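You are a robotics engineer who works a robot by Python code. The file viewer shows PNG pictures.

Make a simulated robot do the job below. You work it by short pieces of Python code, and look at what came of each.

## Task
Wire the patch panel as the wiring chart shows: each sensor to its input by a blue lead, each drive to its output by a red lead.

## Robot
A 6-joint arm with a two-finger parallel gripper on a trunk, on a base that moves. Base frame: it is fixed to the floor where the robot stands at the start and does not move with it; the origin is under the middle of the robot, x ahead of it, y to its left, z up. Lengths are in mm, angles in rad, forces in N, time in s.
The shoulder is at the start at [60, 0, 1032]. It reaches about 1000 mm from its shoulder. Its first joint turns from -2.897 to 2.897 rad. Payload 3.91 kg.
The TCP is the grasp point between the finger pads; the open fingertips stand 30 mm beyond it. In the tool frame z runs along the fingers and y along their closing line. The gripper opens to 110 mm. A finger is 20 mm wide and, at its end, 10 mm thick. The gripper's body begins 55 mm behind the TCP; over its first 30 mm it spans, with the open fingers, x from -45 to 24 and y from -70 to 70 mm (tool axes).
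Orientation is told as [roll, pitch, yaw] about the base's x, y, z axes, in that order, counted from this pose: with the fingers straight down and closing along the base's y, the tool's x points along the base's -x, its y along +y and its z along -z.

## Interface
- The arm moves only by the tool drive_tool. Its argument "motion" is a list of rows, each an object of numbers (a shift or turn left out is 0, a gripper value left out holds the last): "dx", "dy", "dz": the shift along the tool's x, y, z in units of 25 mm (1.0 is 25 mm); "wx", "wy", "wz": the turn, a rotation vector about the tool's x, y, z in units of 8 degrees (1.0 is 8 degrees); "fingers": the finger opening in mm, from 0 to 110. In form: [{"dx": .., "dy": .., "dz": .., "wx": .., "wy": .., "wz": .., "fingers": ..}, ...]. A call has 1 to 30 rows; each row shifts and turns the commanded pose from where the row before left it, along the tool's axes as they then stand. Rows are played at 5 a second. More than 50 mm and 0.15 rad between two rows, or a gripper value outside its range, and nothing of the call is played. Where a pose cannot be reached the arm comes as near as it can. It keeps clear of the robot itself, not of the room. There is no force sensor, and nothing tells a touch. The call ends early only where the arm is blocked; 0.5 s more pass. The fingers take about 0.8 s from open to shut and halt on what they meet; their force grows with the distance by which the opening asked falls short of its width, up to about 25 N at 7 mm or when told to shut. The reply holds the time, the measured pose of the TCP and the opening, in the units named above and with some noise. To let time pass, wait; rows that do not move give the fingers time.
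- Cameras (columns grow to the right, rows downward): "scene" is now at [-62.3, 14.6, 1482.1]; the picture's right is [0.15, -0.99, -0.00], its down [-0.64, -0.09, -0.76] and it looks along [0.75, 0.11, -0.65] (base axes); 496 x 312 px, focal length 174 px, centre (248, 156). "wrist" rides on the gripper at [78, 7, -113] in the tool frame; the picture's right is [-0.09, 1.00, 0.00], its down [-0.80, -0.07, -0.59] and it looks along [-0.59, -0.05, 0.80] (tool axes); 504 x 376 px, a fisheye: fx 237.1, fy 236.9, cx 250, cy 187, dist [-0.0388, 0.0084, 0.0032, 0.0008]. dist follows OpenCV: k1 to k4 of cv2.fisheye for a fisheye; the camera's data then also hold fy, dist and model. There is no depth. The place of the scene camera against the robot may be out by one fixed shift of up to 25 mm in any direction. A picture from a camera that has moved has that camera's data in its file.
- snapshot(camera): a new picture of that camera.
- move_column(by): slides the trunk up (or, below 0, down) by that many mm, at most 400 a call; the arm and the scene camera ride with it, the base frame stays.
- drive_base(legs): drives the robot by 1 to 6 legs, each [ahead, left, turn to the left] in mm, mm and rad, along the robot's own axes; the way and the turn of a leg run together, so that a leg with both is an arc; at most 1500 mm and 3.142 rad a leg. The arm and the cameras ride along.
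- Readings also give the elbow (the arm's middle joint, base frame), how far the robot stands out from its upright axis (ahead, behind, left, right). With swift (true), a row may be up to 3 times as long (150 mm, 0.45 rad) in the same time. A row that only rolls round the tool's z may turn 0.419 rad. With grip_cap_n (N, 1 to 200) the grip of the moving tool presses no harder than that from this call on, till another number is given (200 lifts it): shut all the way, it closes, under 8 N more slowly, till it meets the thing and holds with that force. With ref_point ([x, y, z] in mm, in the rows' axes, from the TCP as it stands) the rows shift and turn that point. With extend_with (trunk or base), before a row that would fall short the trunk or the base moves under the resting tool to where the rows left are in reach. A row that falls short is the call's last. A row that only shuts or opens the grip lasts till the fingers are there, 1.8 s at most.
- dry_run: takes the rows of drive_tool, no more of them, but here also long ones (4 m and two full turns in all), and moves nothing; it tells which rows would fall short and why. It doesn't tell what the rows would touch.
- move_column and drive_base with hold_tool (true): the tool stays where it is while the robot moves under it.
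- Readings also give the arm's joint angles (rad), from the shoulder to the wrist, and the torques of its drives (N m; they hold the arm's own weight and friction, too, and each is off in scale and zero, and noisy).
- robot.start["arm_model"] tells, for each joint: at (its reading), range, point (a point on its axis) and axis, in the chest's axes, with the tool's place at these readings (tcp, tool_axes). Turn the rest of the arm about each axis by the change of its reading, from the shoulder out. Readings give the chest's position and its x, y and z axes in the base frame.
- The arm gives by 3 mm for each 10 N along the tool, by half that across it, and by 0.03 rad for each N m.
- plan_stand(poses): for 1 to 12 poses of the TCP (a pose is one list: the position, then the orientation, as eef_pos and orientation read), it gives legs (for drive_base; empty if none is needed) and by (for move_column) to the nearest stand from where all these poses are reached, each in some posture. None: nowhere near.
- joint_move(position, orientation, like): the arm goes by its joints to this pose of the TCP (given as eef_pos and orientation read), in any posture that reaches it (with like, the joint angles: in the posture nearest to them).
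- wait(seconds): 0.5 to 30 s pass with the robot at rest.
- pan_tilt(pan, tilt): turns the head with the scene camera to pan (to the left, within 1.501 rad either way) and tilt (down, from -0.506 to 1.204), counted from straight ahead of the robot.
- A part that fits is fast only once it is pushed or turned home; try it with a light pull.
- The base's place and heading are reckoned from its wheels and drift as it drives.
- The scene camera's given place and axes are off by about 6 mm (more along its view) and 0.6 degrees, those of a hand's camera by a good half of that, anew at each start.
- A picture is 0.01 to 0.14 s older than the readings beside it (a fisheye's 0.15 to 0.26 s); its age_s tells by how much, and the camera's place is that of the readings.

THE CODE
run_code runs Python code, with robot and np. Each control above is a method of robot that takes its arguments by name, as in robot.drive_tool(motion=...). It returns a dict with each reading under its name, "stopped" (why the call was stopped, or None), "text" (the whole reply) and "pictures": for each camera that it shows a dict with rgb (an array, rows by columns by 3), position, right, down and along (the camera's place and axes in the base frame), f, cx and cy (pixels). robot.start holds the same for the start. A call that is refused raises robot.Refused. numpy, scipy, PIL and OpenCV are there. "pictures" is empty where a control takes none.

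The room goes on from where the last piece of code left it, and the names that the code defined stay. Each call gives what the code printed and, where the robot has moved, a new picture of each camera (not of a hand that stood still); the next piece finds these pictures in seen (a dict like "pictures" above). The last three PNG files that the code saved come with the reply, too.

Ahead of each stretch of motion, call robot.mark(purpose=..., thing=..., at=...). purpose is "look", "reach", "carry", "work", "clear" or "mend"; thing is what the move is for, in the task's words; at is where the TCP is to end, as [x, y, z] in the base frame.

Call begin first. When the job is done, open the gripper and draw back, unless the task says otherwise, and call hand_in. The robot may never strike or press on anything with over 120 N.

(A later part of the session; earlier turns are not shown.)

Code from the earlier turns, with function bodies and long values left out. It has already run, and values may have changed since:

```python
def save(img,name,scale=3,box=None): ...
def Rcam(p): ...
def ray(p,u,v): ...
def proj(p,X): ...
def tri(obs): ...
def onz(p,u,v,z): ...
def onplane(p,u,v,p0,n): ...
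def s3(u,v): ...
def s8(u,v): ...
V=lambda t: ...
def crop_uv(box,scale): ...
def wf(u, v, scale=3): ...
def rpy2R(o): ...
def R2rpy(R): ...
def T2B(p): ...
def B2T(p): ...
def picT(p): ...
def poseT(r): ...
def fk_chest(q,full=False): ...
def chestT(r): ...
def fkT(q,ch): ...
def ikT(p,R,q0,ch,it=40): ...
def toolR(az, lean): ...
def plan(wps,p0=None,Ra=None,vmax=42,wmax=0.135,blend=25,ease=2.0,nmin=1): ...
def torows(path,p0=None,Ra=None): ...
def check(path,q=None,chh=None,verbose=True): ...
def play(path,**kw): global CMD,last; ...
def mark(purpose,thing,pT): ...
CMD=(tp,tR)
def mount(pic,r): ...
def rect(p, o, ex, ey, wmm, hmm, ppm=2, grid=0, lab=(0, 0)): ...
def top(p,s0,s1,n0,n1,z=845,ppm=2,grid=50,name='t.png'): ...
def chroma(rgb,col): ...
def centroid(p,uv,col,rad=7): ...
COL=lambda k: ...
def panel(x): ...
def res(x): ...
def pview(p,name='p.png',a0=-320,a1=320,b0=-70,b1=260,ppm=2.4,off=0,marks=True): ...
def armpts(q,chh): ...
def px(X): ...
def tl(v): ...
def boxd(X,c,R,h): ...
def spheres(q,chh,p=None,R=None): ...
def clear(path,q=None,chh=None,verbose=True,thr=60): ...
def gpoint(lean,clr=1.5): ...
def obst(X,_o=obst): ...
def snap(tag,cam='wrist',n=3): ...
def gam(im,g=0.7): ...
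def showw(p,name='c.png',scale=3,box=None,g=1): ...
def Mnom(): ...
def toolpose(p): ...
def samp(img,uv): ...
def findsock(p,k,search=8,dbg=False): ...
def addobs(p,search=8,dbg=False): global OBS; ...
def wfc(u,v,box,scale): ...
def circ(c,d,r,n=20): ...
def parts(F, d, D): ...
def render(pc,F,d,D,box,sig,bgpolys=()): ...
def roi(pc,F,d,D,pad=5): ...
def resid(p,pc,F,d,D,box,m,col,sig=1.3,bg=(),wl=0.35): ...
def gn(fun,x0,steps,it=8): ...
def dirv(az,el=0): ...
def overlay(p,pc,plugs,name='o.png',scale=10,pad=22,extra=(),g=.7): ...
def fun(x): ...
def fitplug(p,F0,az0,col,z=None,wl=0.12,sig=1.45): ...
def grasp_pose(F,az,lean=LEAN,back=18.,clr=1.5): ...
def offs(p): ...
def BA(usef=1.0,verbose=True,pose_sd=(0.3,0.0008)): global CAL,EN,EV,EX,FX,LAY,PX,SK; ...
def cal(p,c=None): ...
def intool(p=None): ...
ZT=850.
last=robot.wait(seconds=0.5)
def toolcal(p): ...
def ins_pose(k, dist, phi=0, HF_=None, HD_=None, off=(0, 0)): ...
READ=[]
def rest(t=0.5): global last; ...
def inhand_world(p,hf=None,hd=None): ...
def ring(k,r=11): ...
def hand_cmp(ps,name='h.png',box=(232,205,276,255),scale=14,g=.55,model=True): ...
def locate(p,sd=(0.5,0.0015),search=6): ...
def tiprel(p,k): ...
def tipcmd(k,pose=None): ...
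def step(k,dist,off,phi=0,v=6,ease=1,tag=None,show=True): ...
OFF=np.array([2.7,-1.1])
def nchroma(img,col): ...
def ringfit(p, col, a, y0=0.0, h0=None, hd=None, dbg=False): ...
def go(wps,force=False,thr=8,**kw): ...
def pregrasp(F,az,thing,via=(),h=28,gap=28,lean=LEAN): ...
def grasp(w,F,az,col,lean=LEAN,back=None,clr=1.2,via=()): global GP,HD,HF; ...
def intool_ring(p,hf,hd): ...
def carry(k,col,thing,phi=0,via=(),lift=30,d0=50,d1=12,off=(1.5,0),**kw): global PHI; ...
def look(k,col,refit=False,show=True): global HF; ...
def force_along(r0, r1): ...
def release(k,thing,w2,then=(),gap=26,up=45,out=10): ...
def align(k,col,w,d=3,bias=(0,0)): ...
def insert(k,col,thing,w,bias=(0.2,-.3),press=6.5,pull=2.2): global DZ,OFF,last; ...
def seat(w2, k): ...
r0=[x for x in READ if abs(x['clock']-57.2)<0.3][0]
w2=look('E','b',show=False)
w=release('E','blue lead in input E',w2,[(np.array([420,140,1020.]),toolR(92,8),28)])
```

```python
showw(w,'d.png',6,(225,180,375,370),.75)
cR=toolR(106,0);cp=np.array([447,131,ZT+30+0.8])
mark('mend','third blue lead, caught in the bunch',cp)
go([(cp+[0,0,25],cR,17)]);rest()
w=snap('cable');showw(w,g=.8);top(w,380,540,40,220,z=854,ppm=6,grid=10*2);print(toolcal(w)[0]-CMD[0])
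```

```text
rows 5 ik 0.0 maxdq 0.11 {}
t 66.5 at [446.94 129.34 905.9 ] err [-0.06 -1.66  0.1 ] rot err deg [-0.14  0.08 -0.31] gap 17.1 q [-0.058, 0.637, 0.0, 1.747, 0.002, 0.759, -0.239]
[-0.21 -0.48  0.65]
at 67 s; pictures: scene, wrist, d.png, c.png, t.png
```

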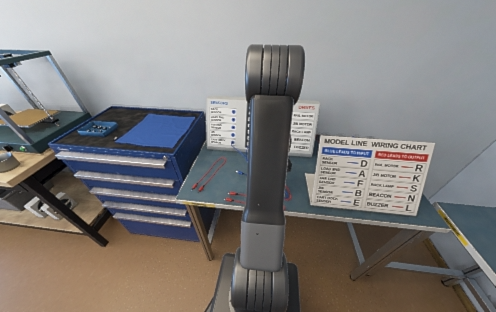

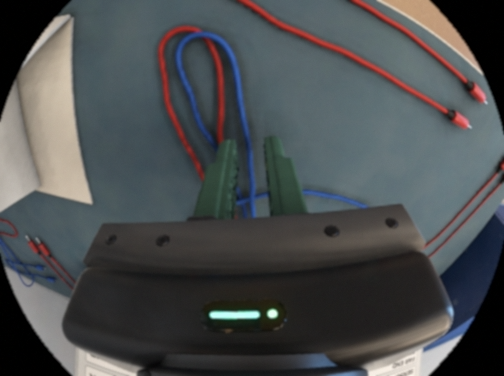

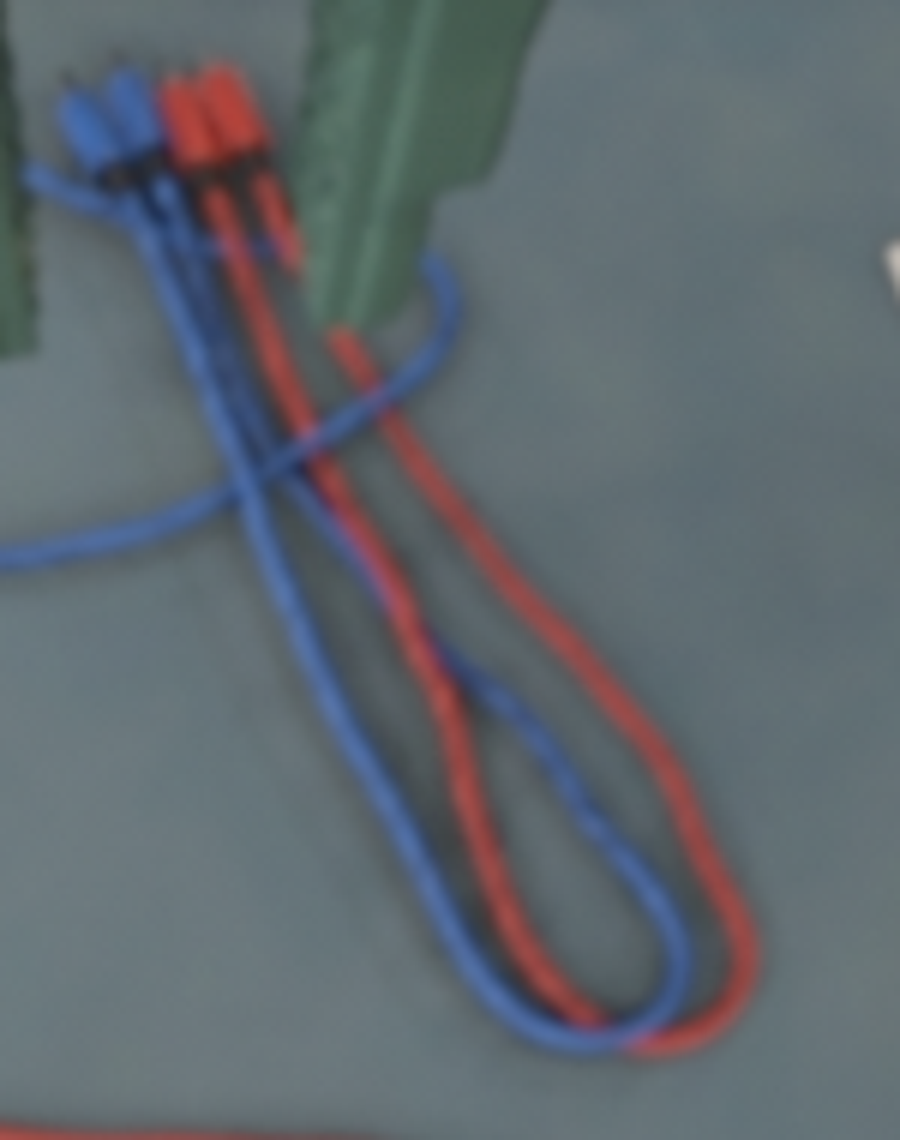

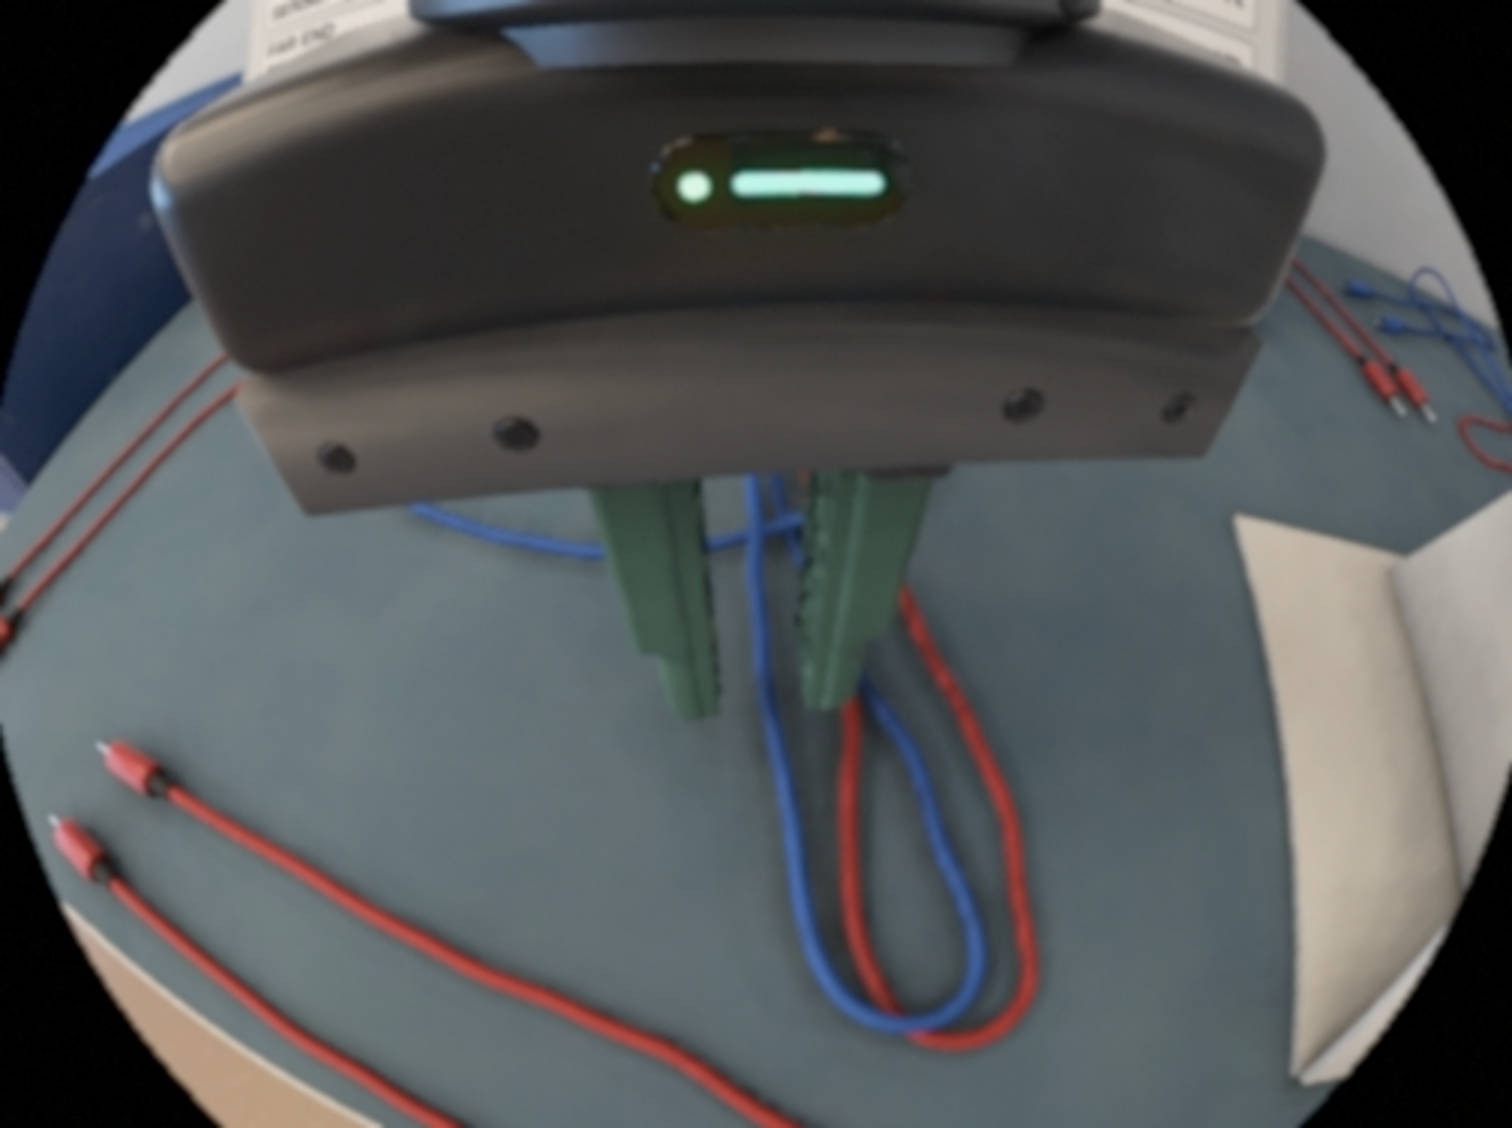

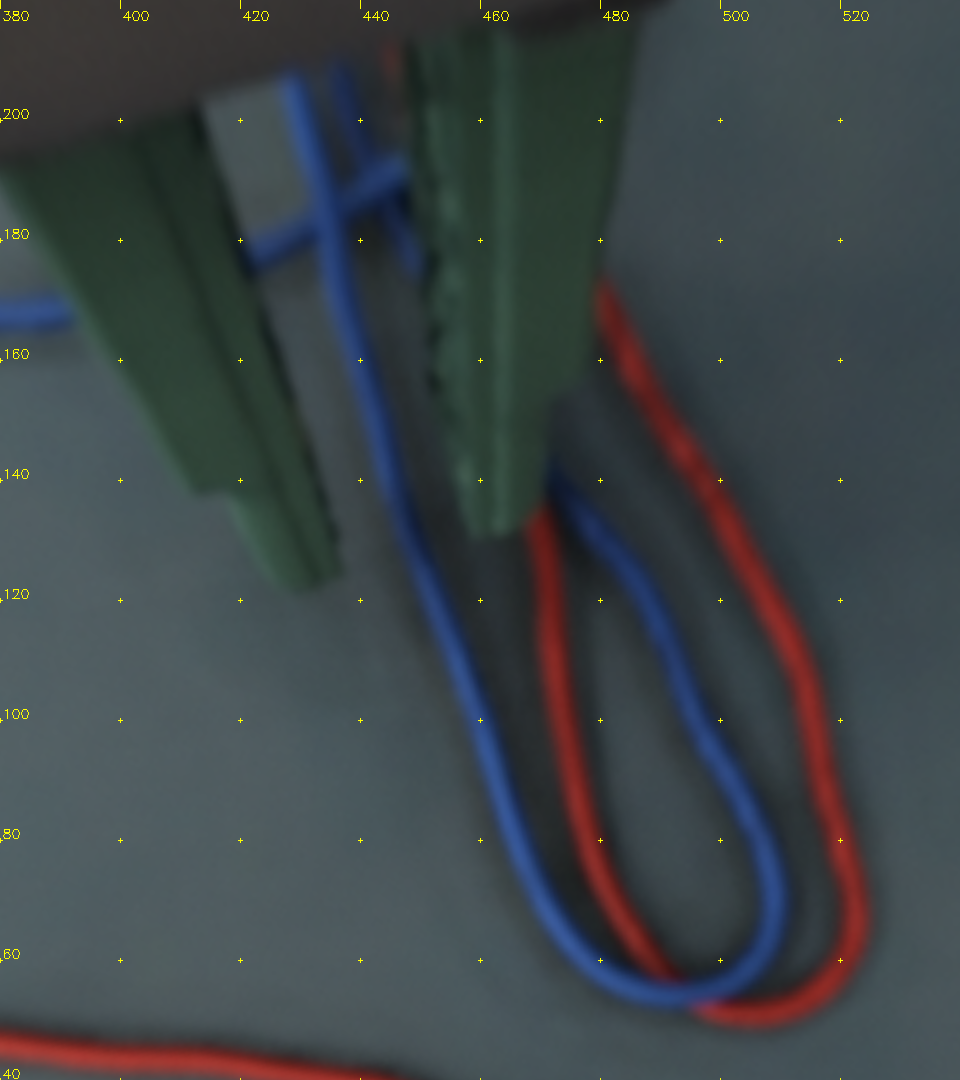

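```python
cp=np.array([447.5,132,ZT+30+2.0])
play(plan([(cp,cR,None)],vmax=14,ease=1.5)+[(cp,cR,0)]);print(last['finger_gap'])
if 0.8<last['finger_gap']<6:
    mark('mend','third blue lead, drawn out of the bunch',[430,20,1010])
    go([(np.array([445,100,905.]),cR,None,20),(np.array([435,15,1010.]),cR,None,22)]);rest()
w=snap('cable');showw(w,g=.8)
```

```text
t 68.9 at [445.76 132.24 881.  ] err [-1.74  0.24 -1.  ] rot err deg [0.13 0.16 0.2 ] gap 3.0 q [-0.056, 0.689, 0.0, 1.754, 0.003, 0.693, -0.25]
3.0
rows 11 ik 0.0002 maxdq 0.06 {}
t 72.0 at [ 433.65   15.07 1010.3 ] err [-1.35  0.07  0.3 ] rot err deg [-0.24 -0.01  0.15] gap 3.0 q [-0.113, 0.218, 0.0, 1.963, 0.002, 0.963, -0.19]
at 73 s; pictures: scene, wrist, c.png
```

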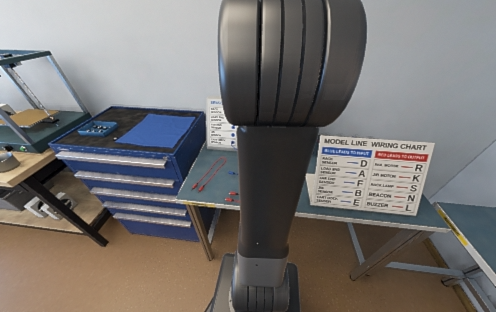

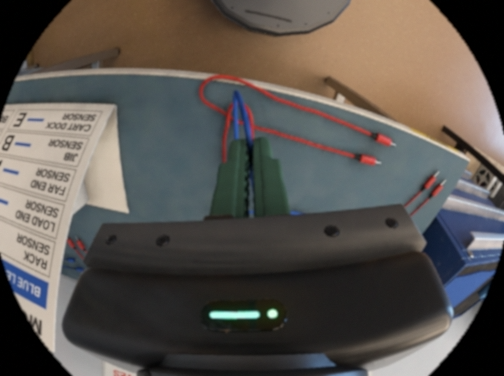

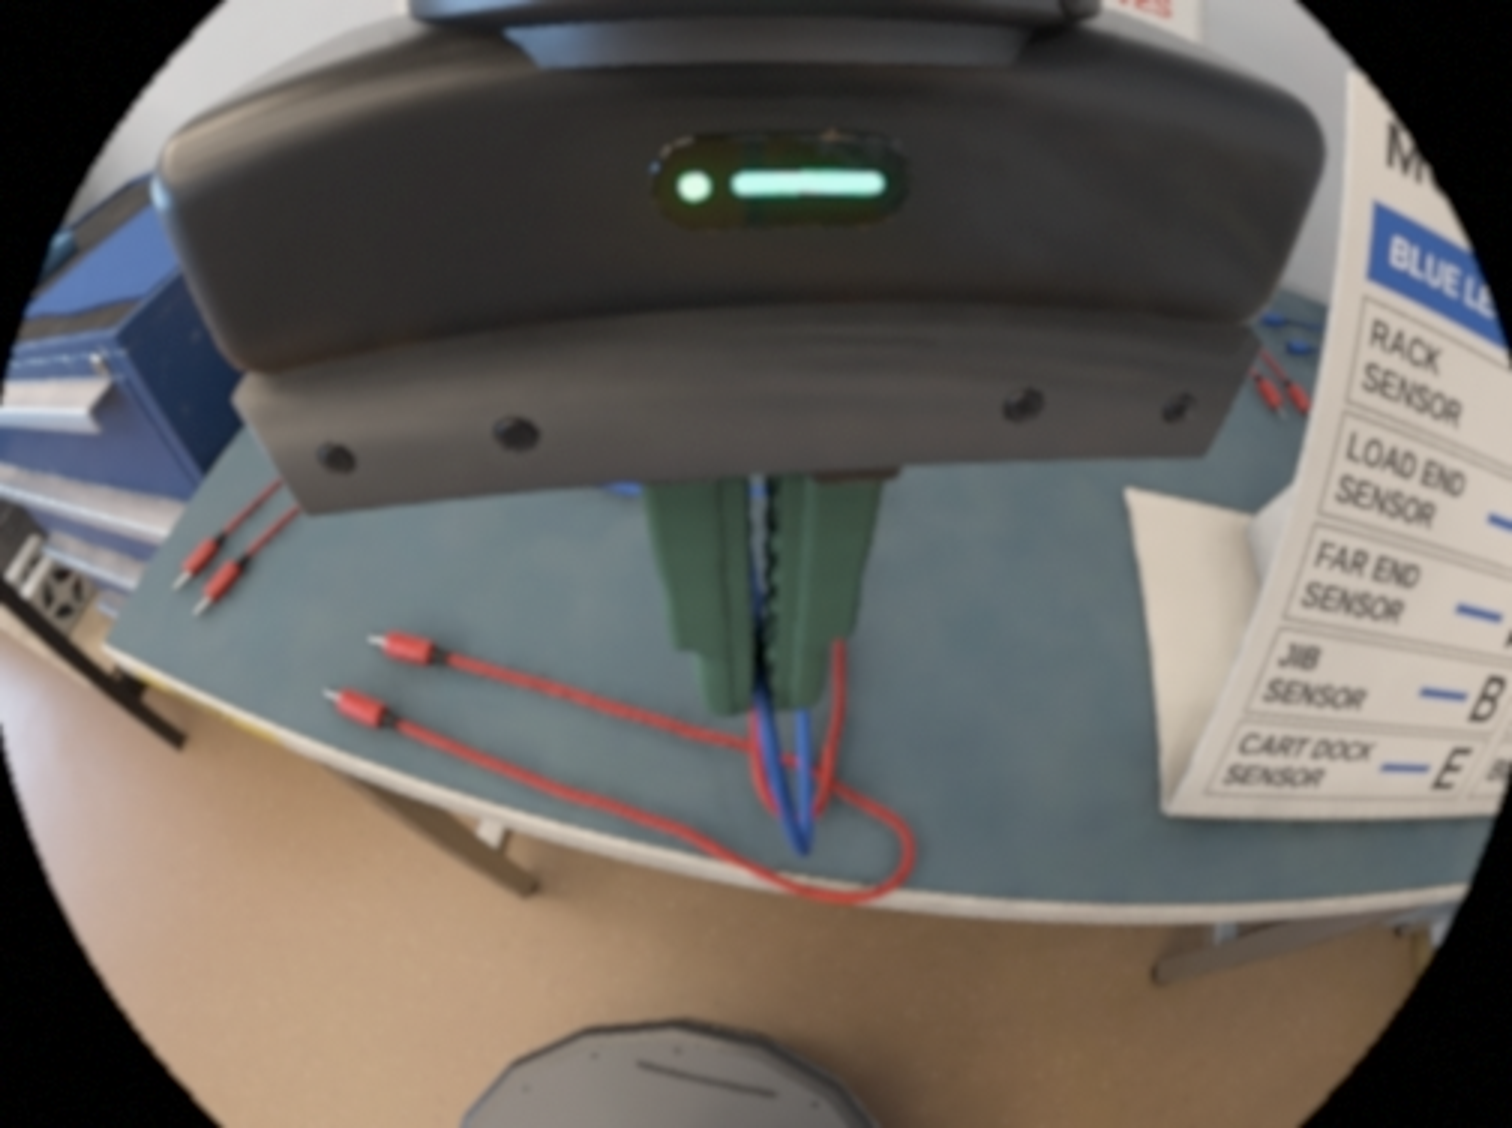

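```python
mark('mend','third blue lead, drawn out of the bunch',[320,70,1200])
go([(np.array([400,30,1130.]),toolR(115,4),None,28),(np.array([320,70,1210.]),toolR(135,6),None,28)]);rest()
w=snap('cable');showw(w,g=.8)
sc=snap('x','scene',n=4);save(sc['rgb'],'a.png',7,(160,70,350,230))
```

```text
rows 11 ik 0.0 maxdq 0.07 {}
t 75.1 at [ 317.88   70.86 1210.3 ] err [-2.12  0.86  0.3 ] rot err deg [ 0.13  0.05 -0.27] gap 3.0 q [-0.384, 0.101, 0.0, 1.463, 0.042, 1.48, -0.421]
at 76 s; pictures: scene, wrist, c.png, a.png
```

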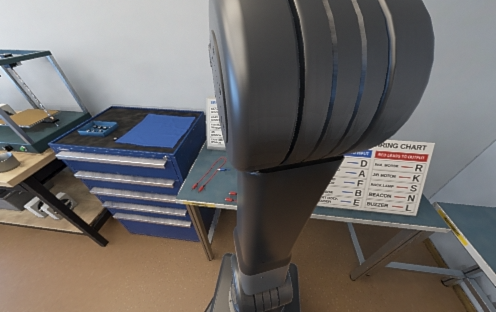

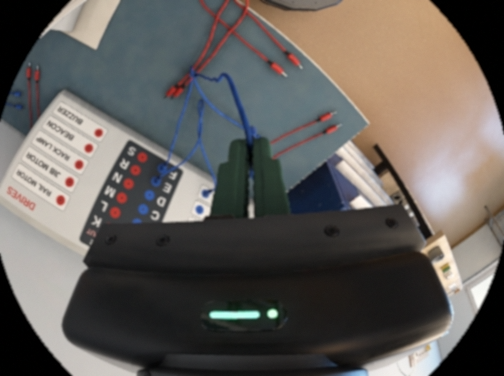

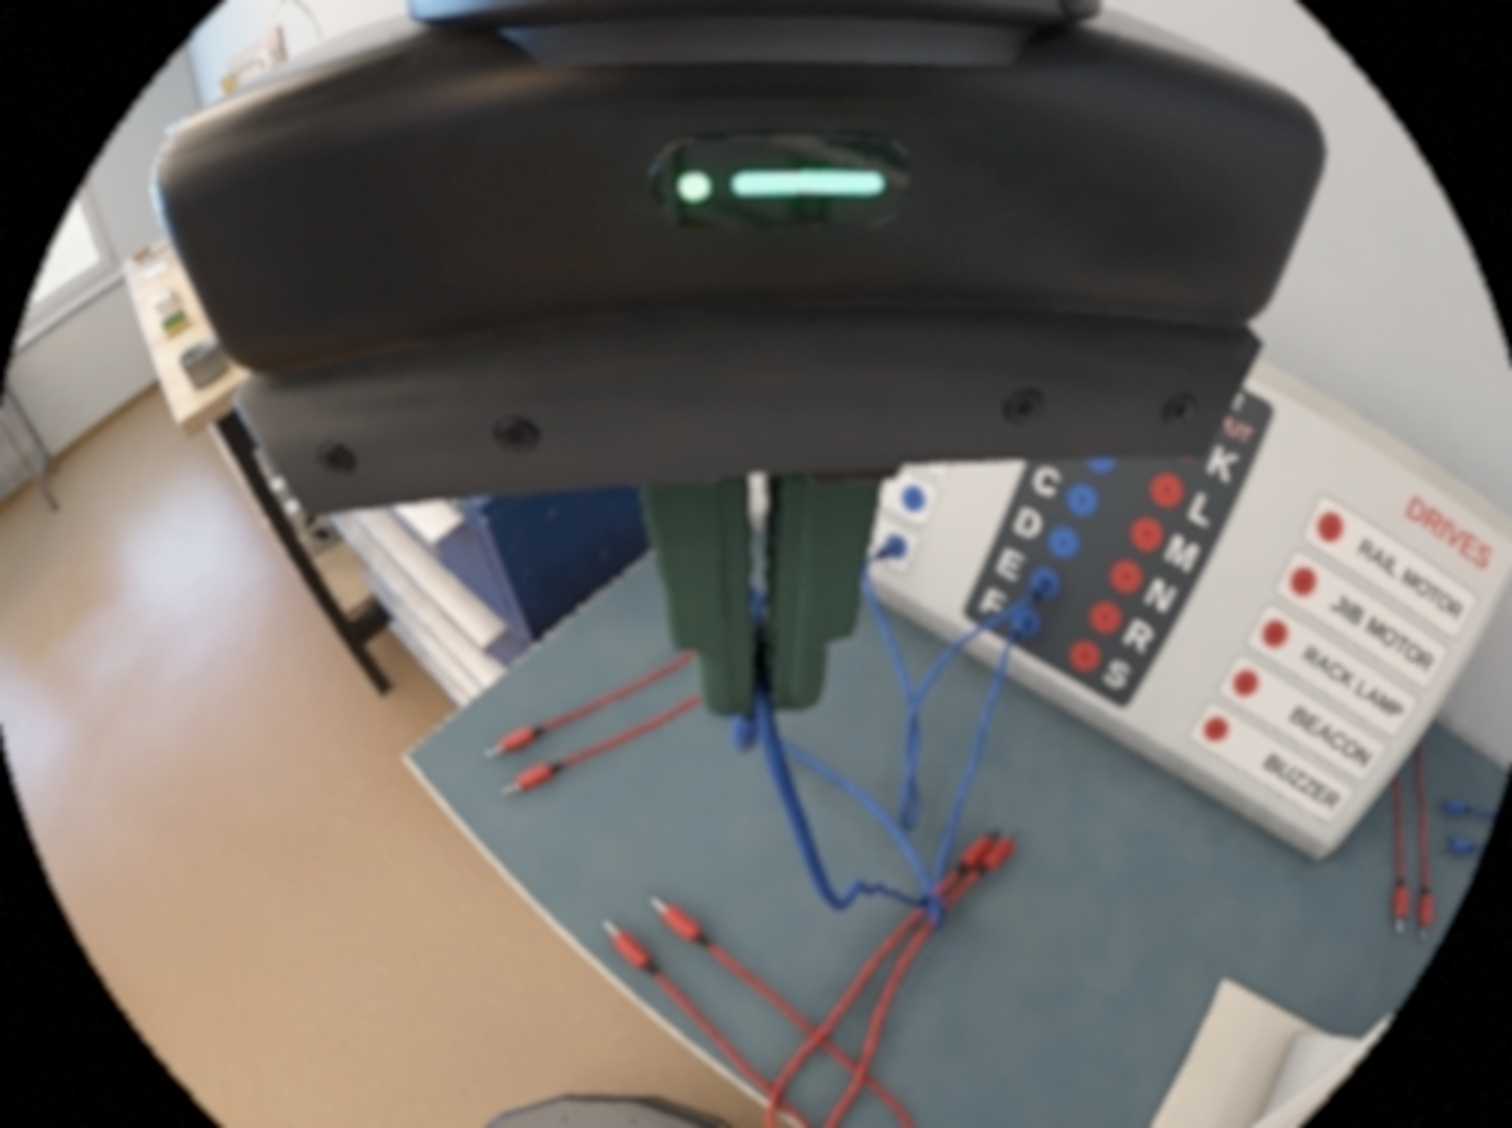

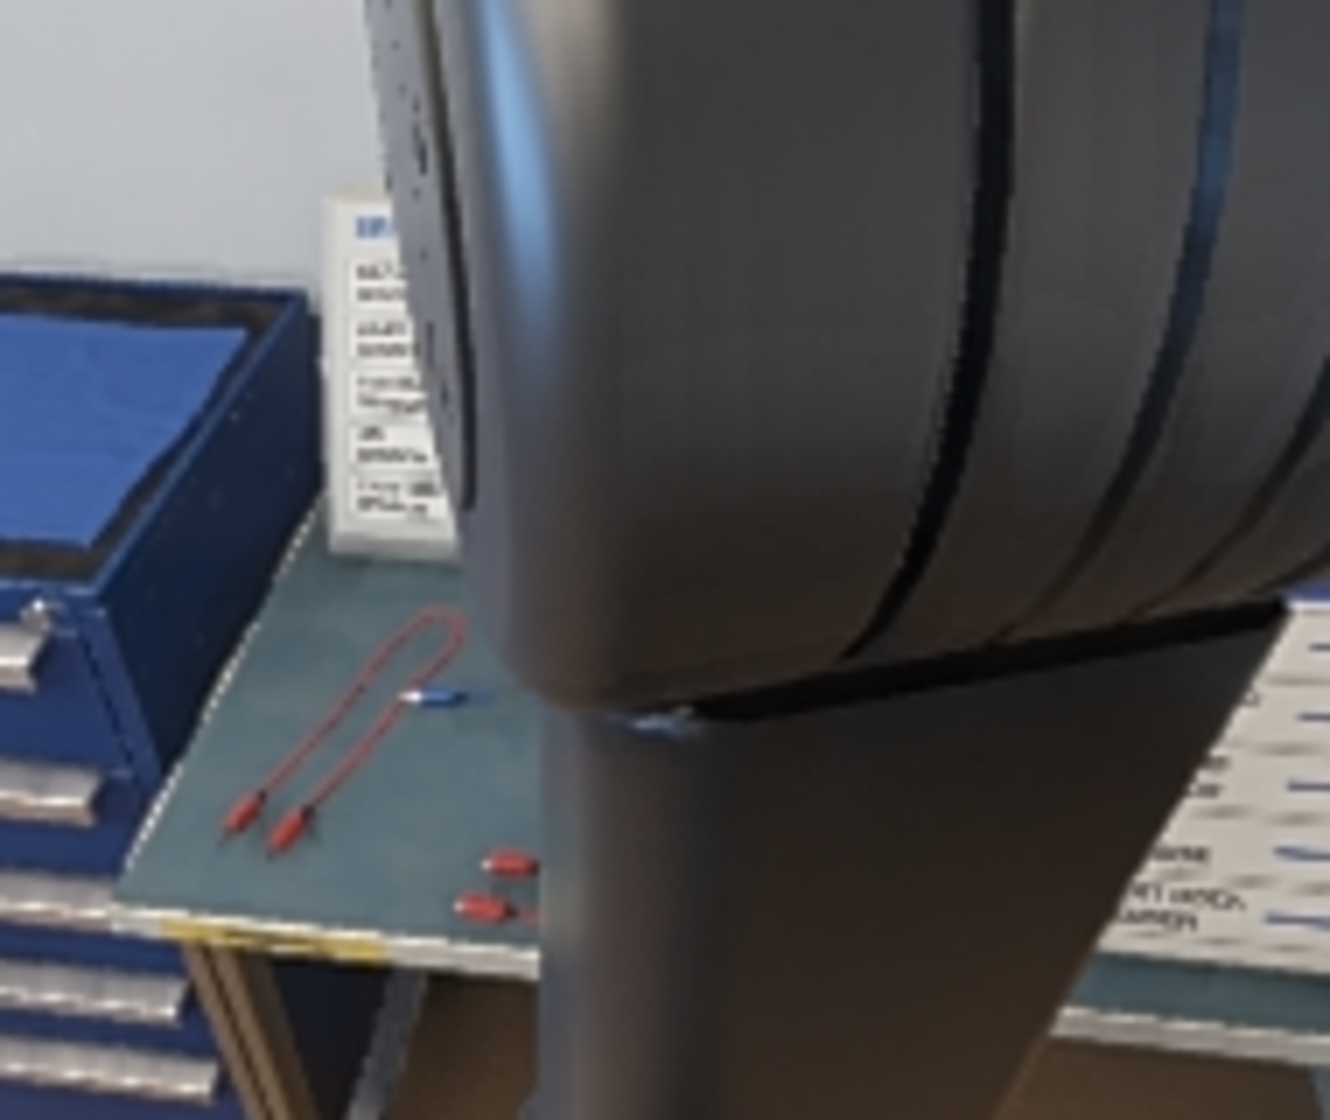

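```python
w=snap('cable',n=6);locate(w);showw(w,'d.png',11,(225,215,360,345),.75);top(w,100,640,-80,400,z=854,ppm=2.6);
```

```text
at 79 s; pictures: d.png, t.png
```

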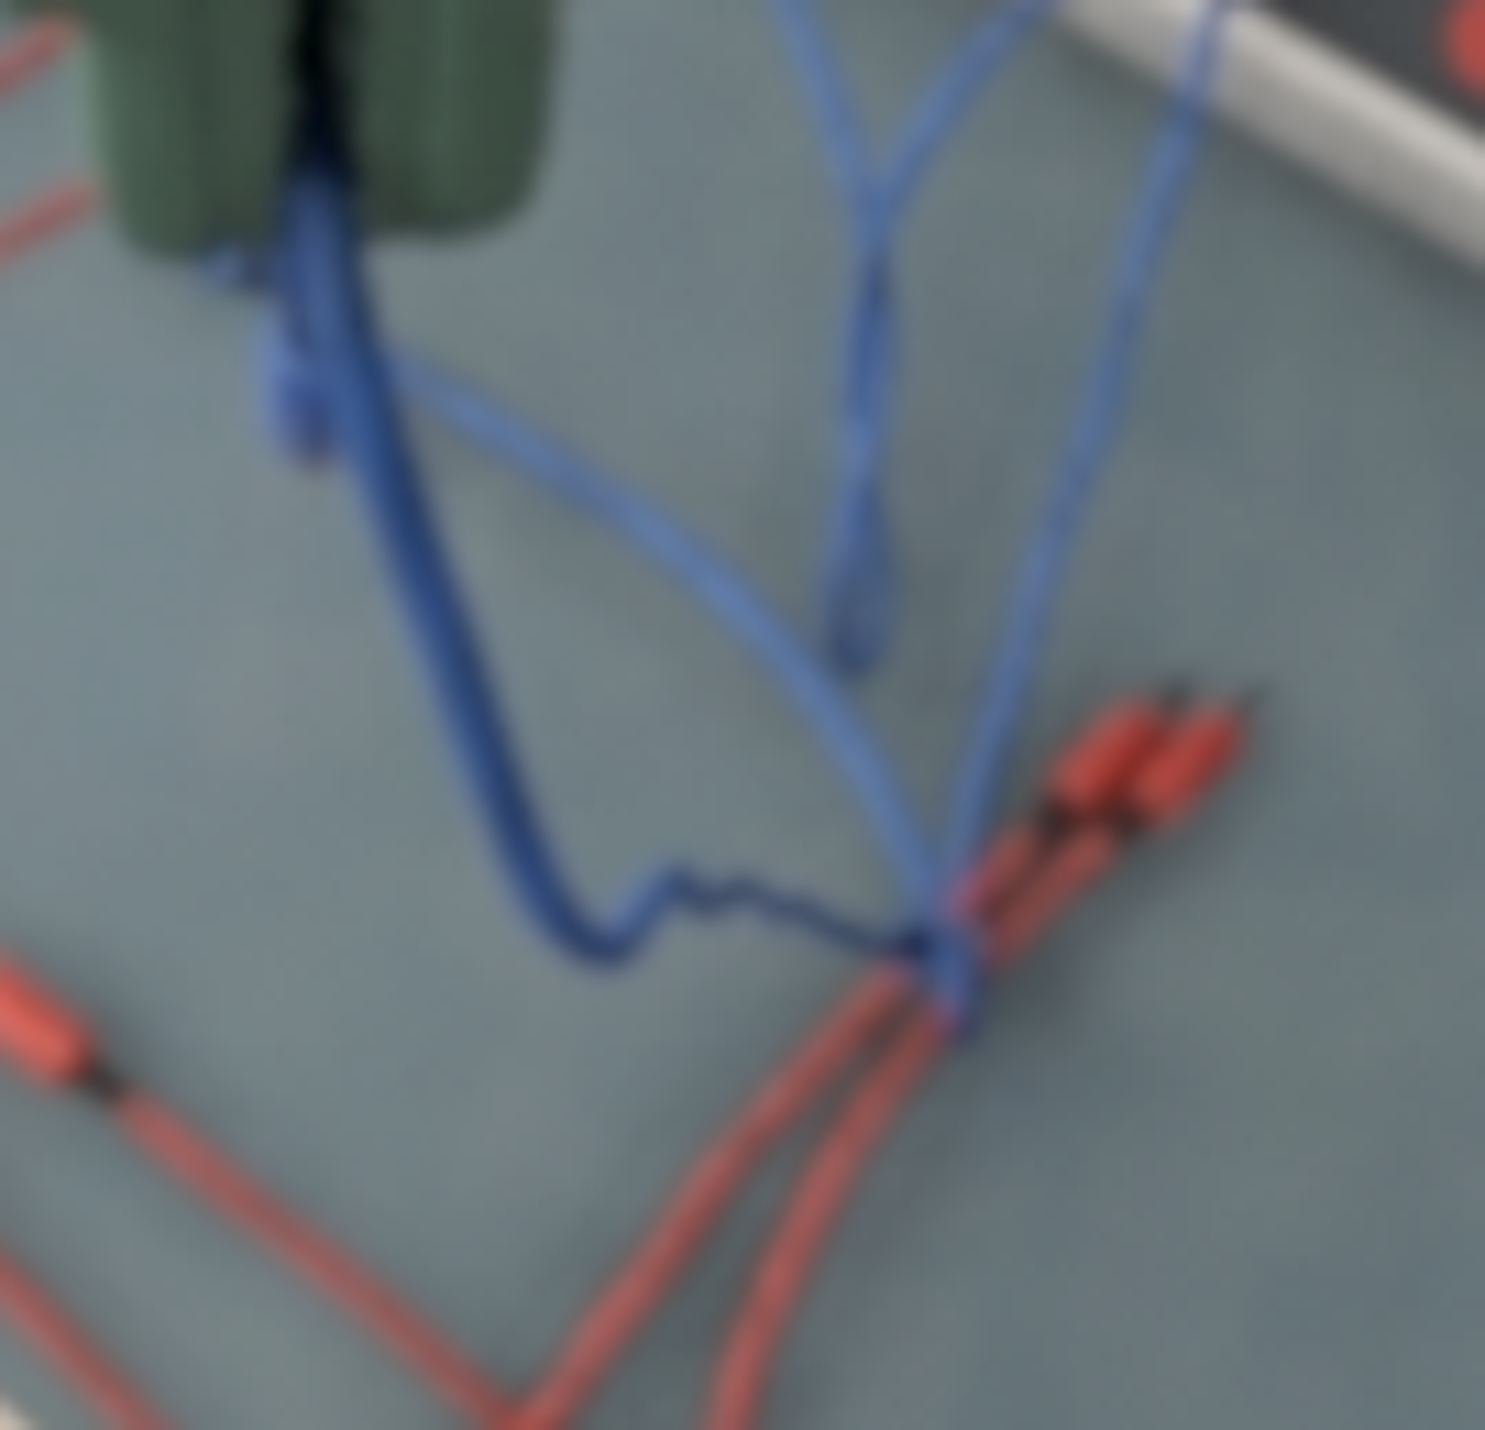

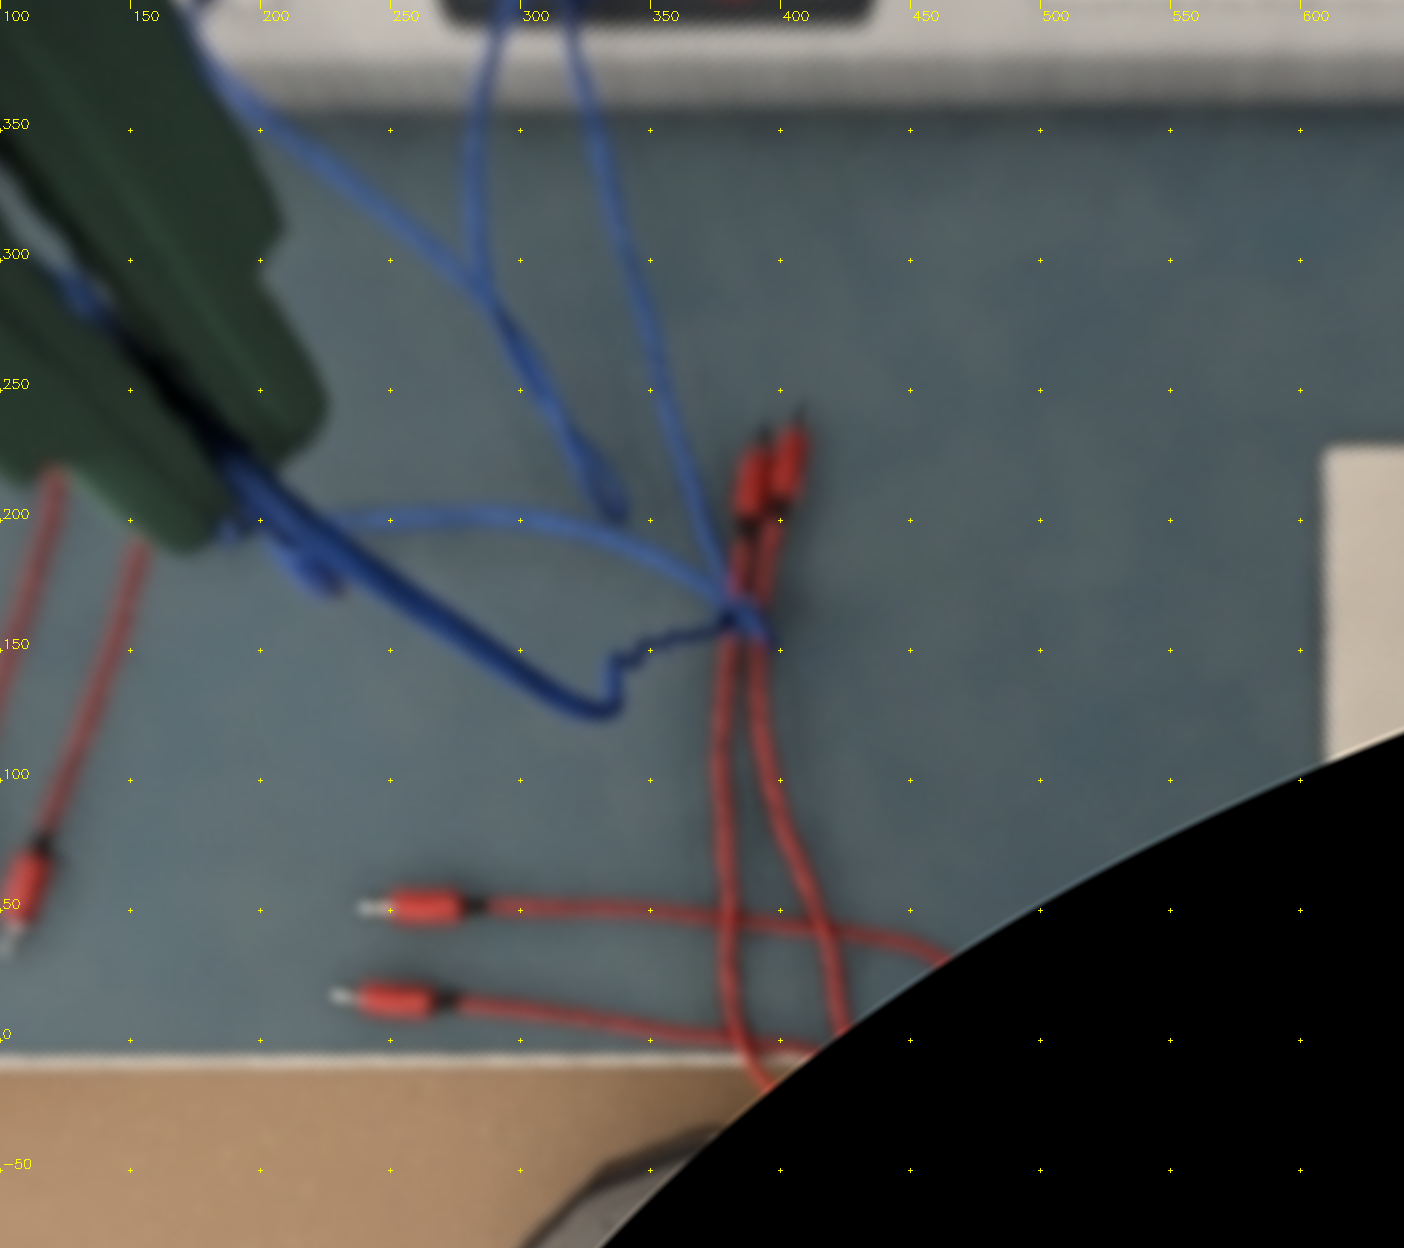

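```python
mark('mend','third blue lead, drawn out of the bunch',[310,100,1310])
go([(np.array([310,100,1310.]),toolR(140,6),None,20)]);rest()
w=snap('cable');locate(w);showw(w,g=.8);showw(w,'d.png',9,(215,215,370,350),.75)
```

```text
rows 8 ik 0.0002 maxdq 0.06 {}
t 81.1 at [ 311.22   98.59 1310.3 ] err [ 1.22 -1.41  0.3 ] rot err deg [-0.22 -0.17 -0.04] gap 3.0 q [-0.368, 0.175, 0.0, 1.108, 0.052, 1.772, -0.51]
at 82 s; pictures: scene, wrist, c.png, d.png
```

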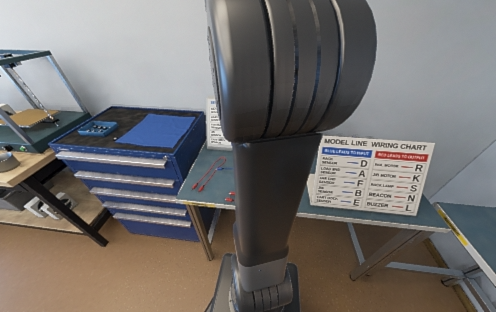

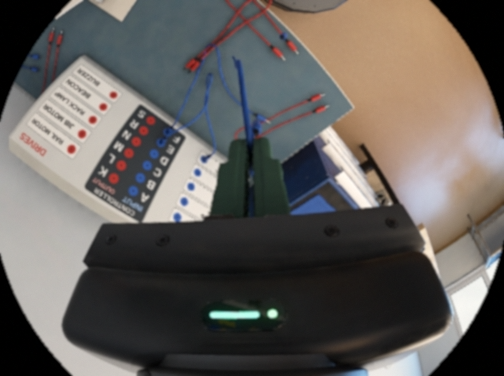

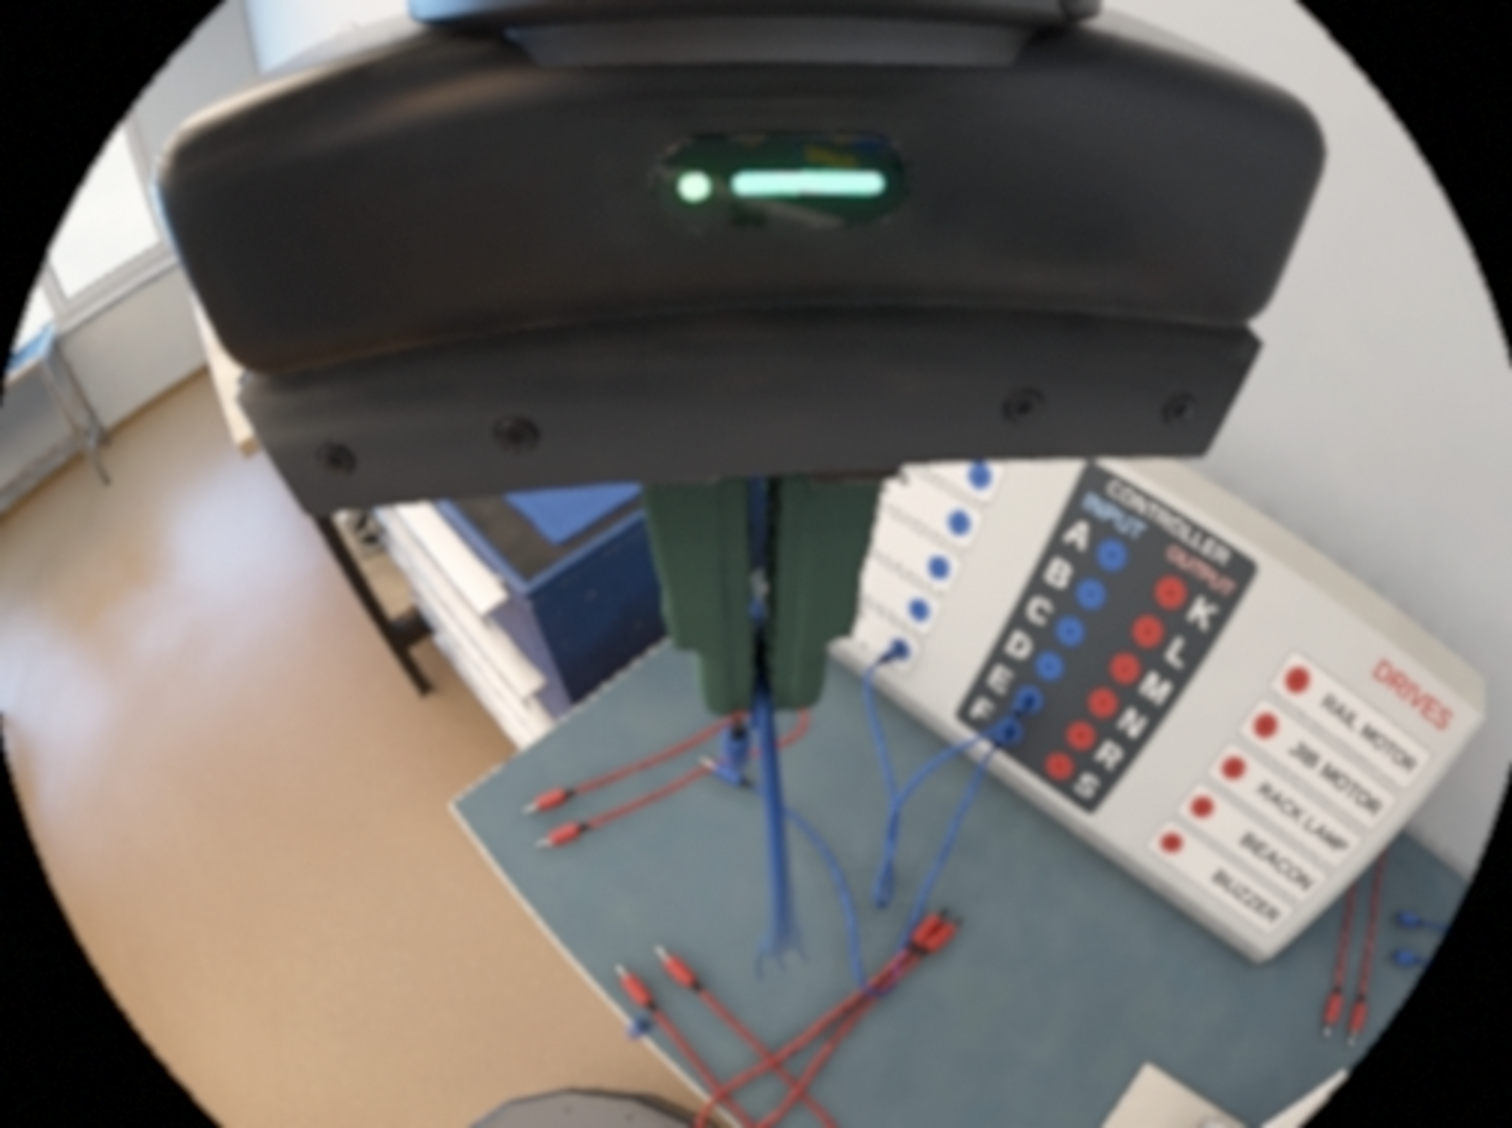

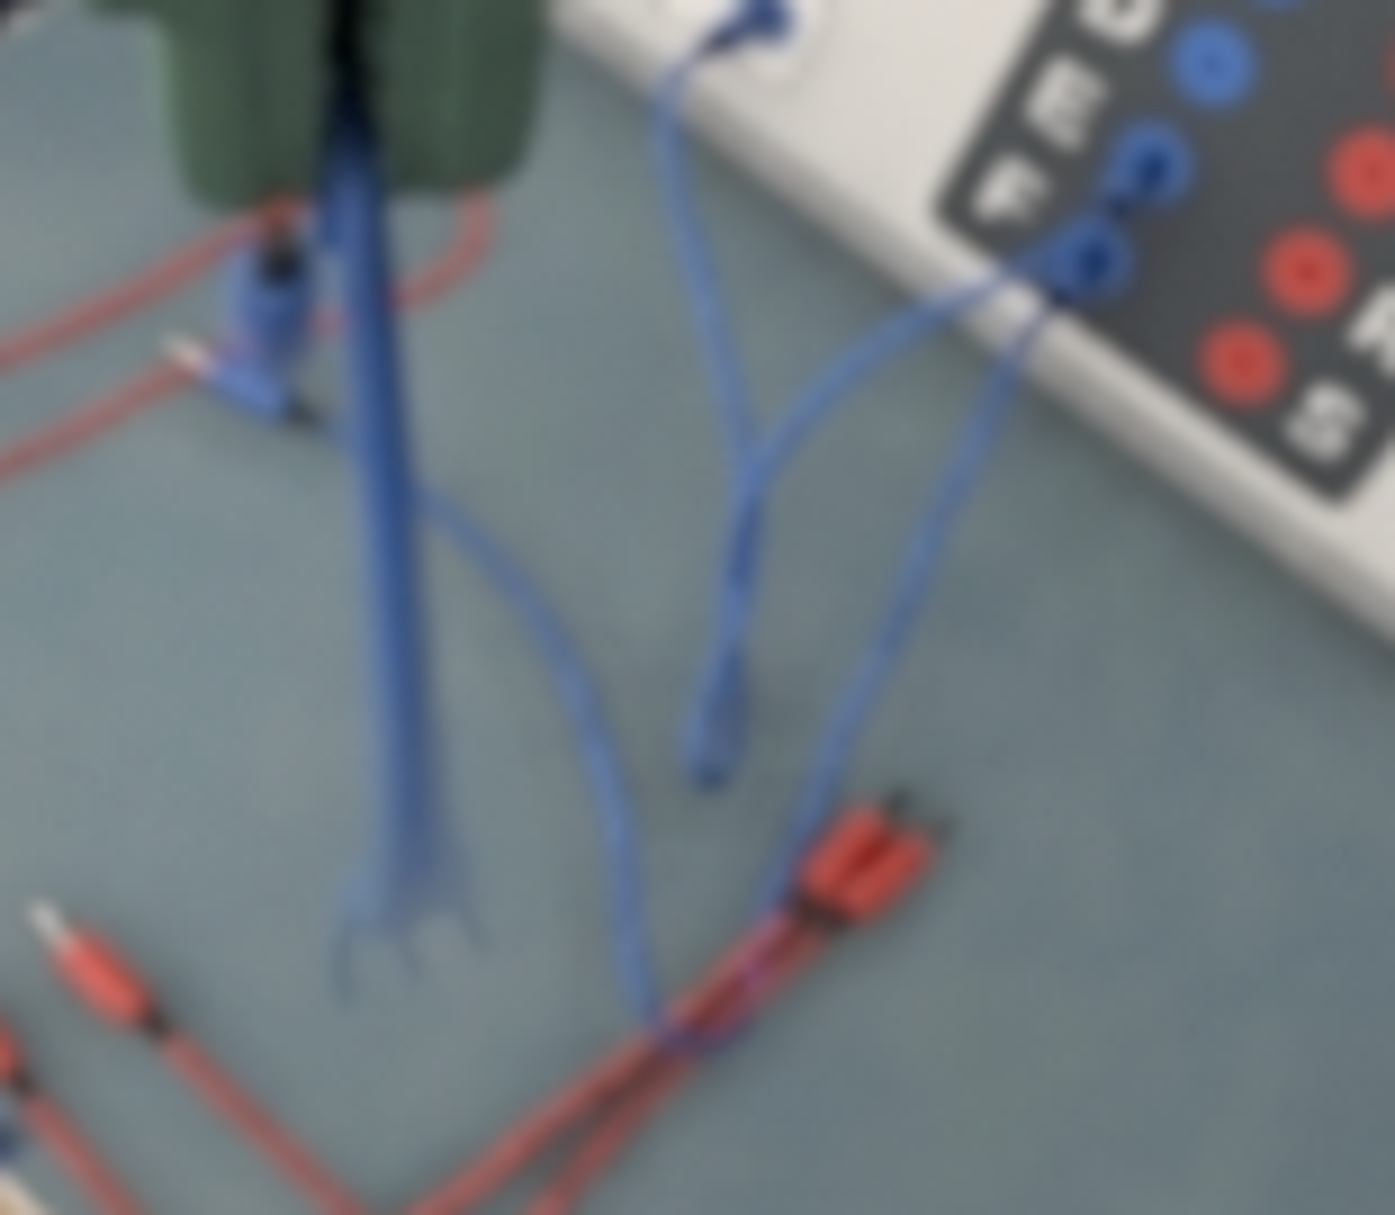

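```python
mark('mend','third blue lead, laid out free',[465,120,886])
go([(np.array([525,285,1295.]),toolR(98,3),None,26),(np.array([528,280,1240.]),toolR(95,0),None,18),(np.array([515,205,1130.]),toolR(95,0),None,26),(np.array([472,205,1025.]),toolR(97,0),None,26),(np.array([468,120,890.]),toolR(97,0),None,24)],ease=3)
rest();w=snap('lay');showw(w,g=.8)
sc=snap('x','scene',n=4);save(sc['rgb'],'a.png',7,(160,70,350,230))
```

```text
rows 34 ik 0.0001 maxdq 0.11 {}
t 89.6 at [467.06 119.84 889.8 ] err [-0.94 -0.16 -0.2 ] rot err deg [-0.28 -0.03 -0.08] gap 2.7 q [-0.01, 0.661, 0.0, 1.773, -0.002, 0.71, -0.127]
at 90 s; pictures: scene, wrist, c.png, a.png
```

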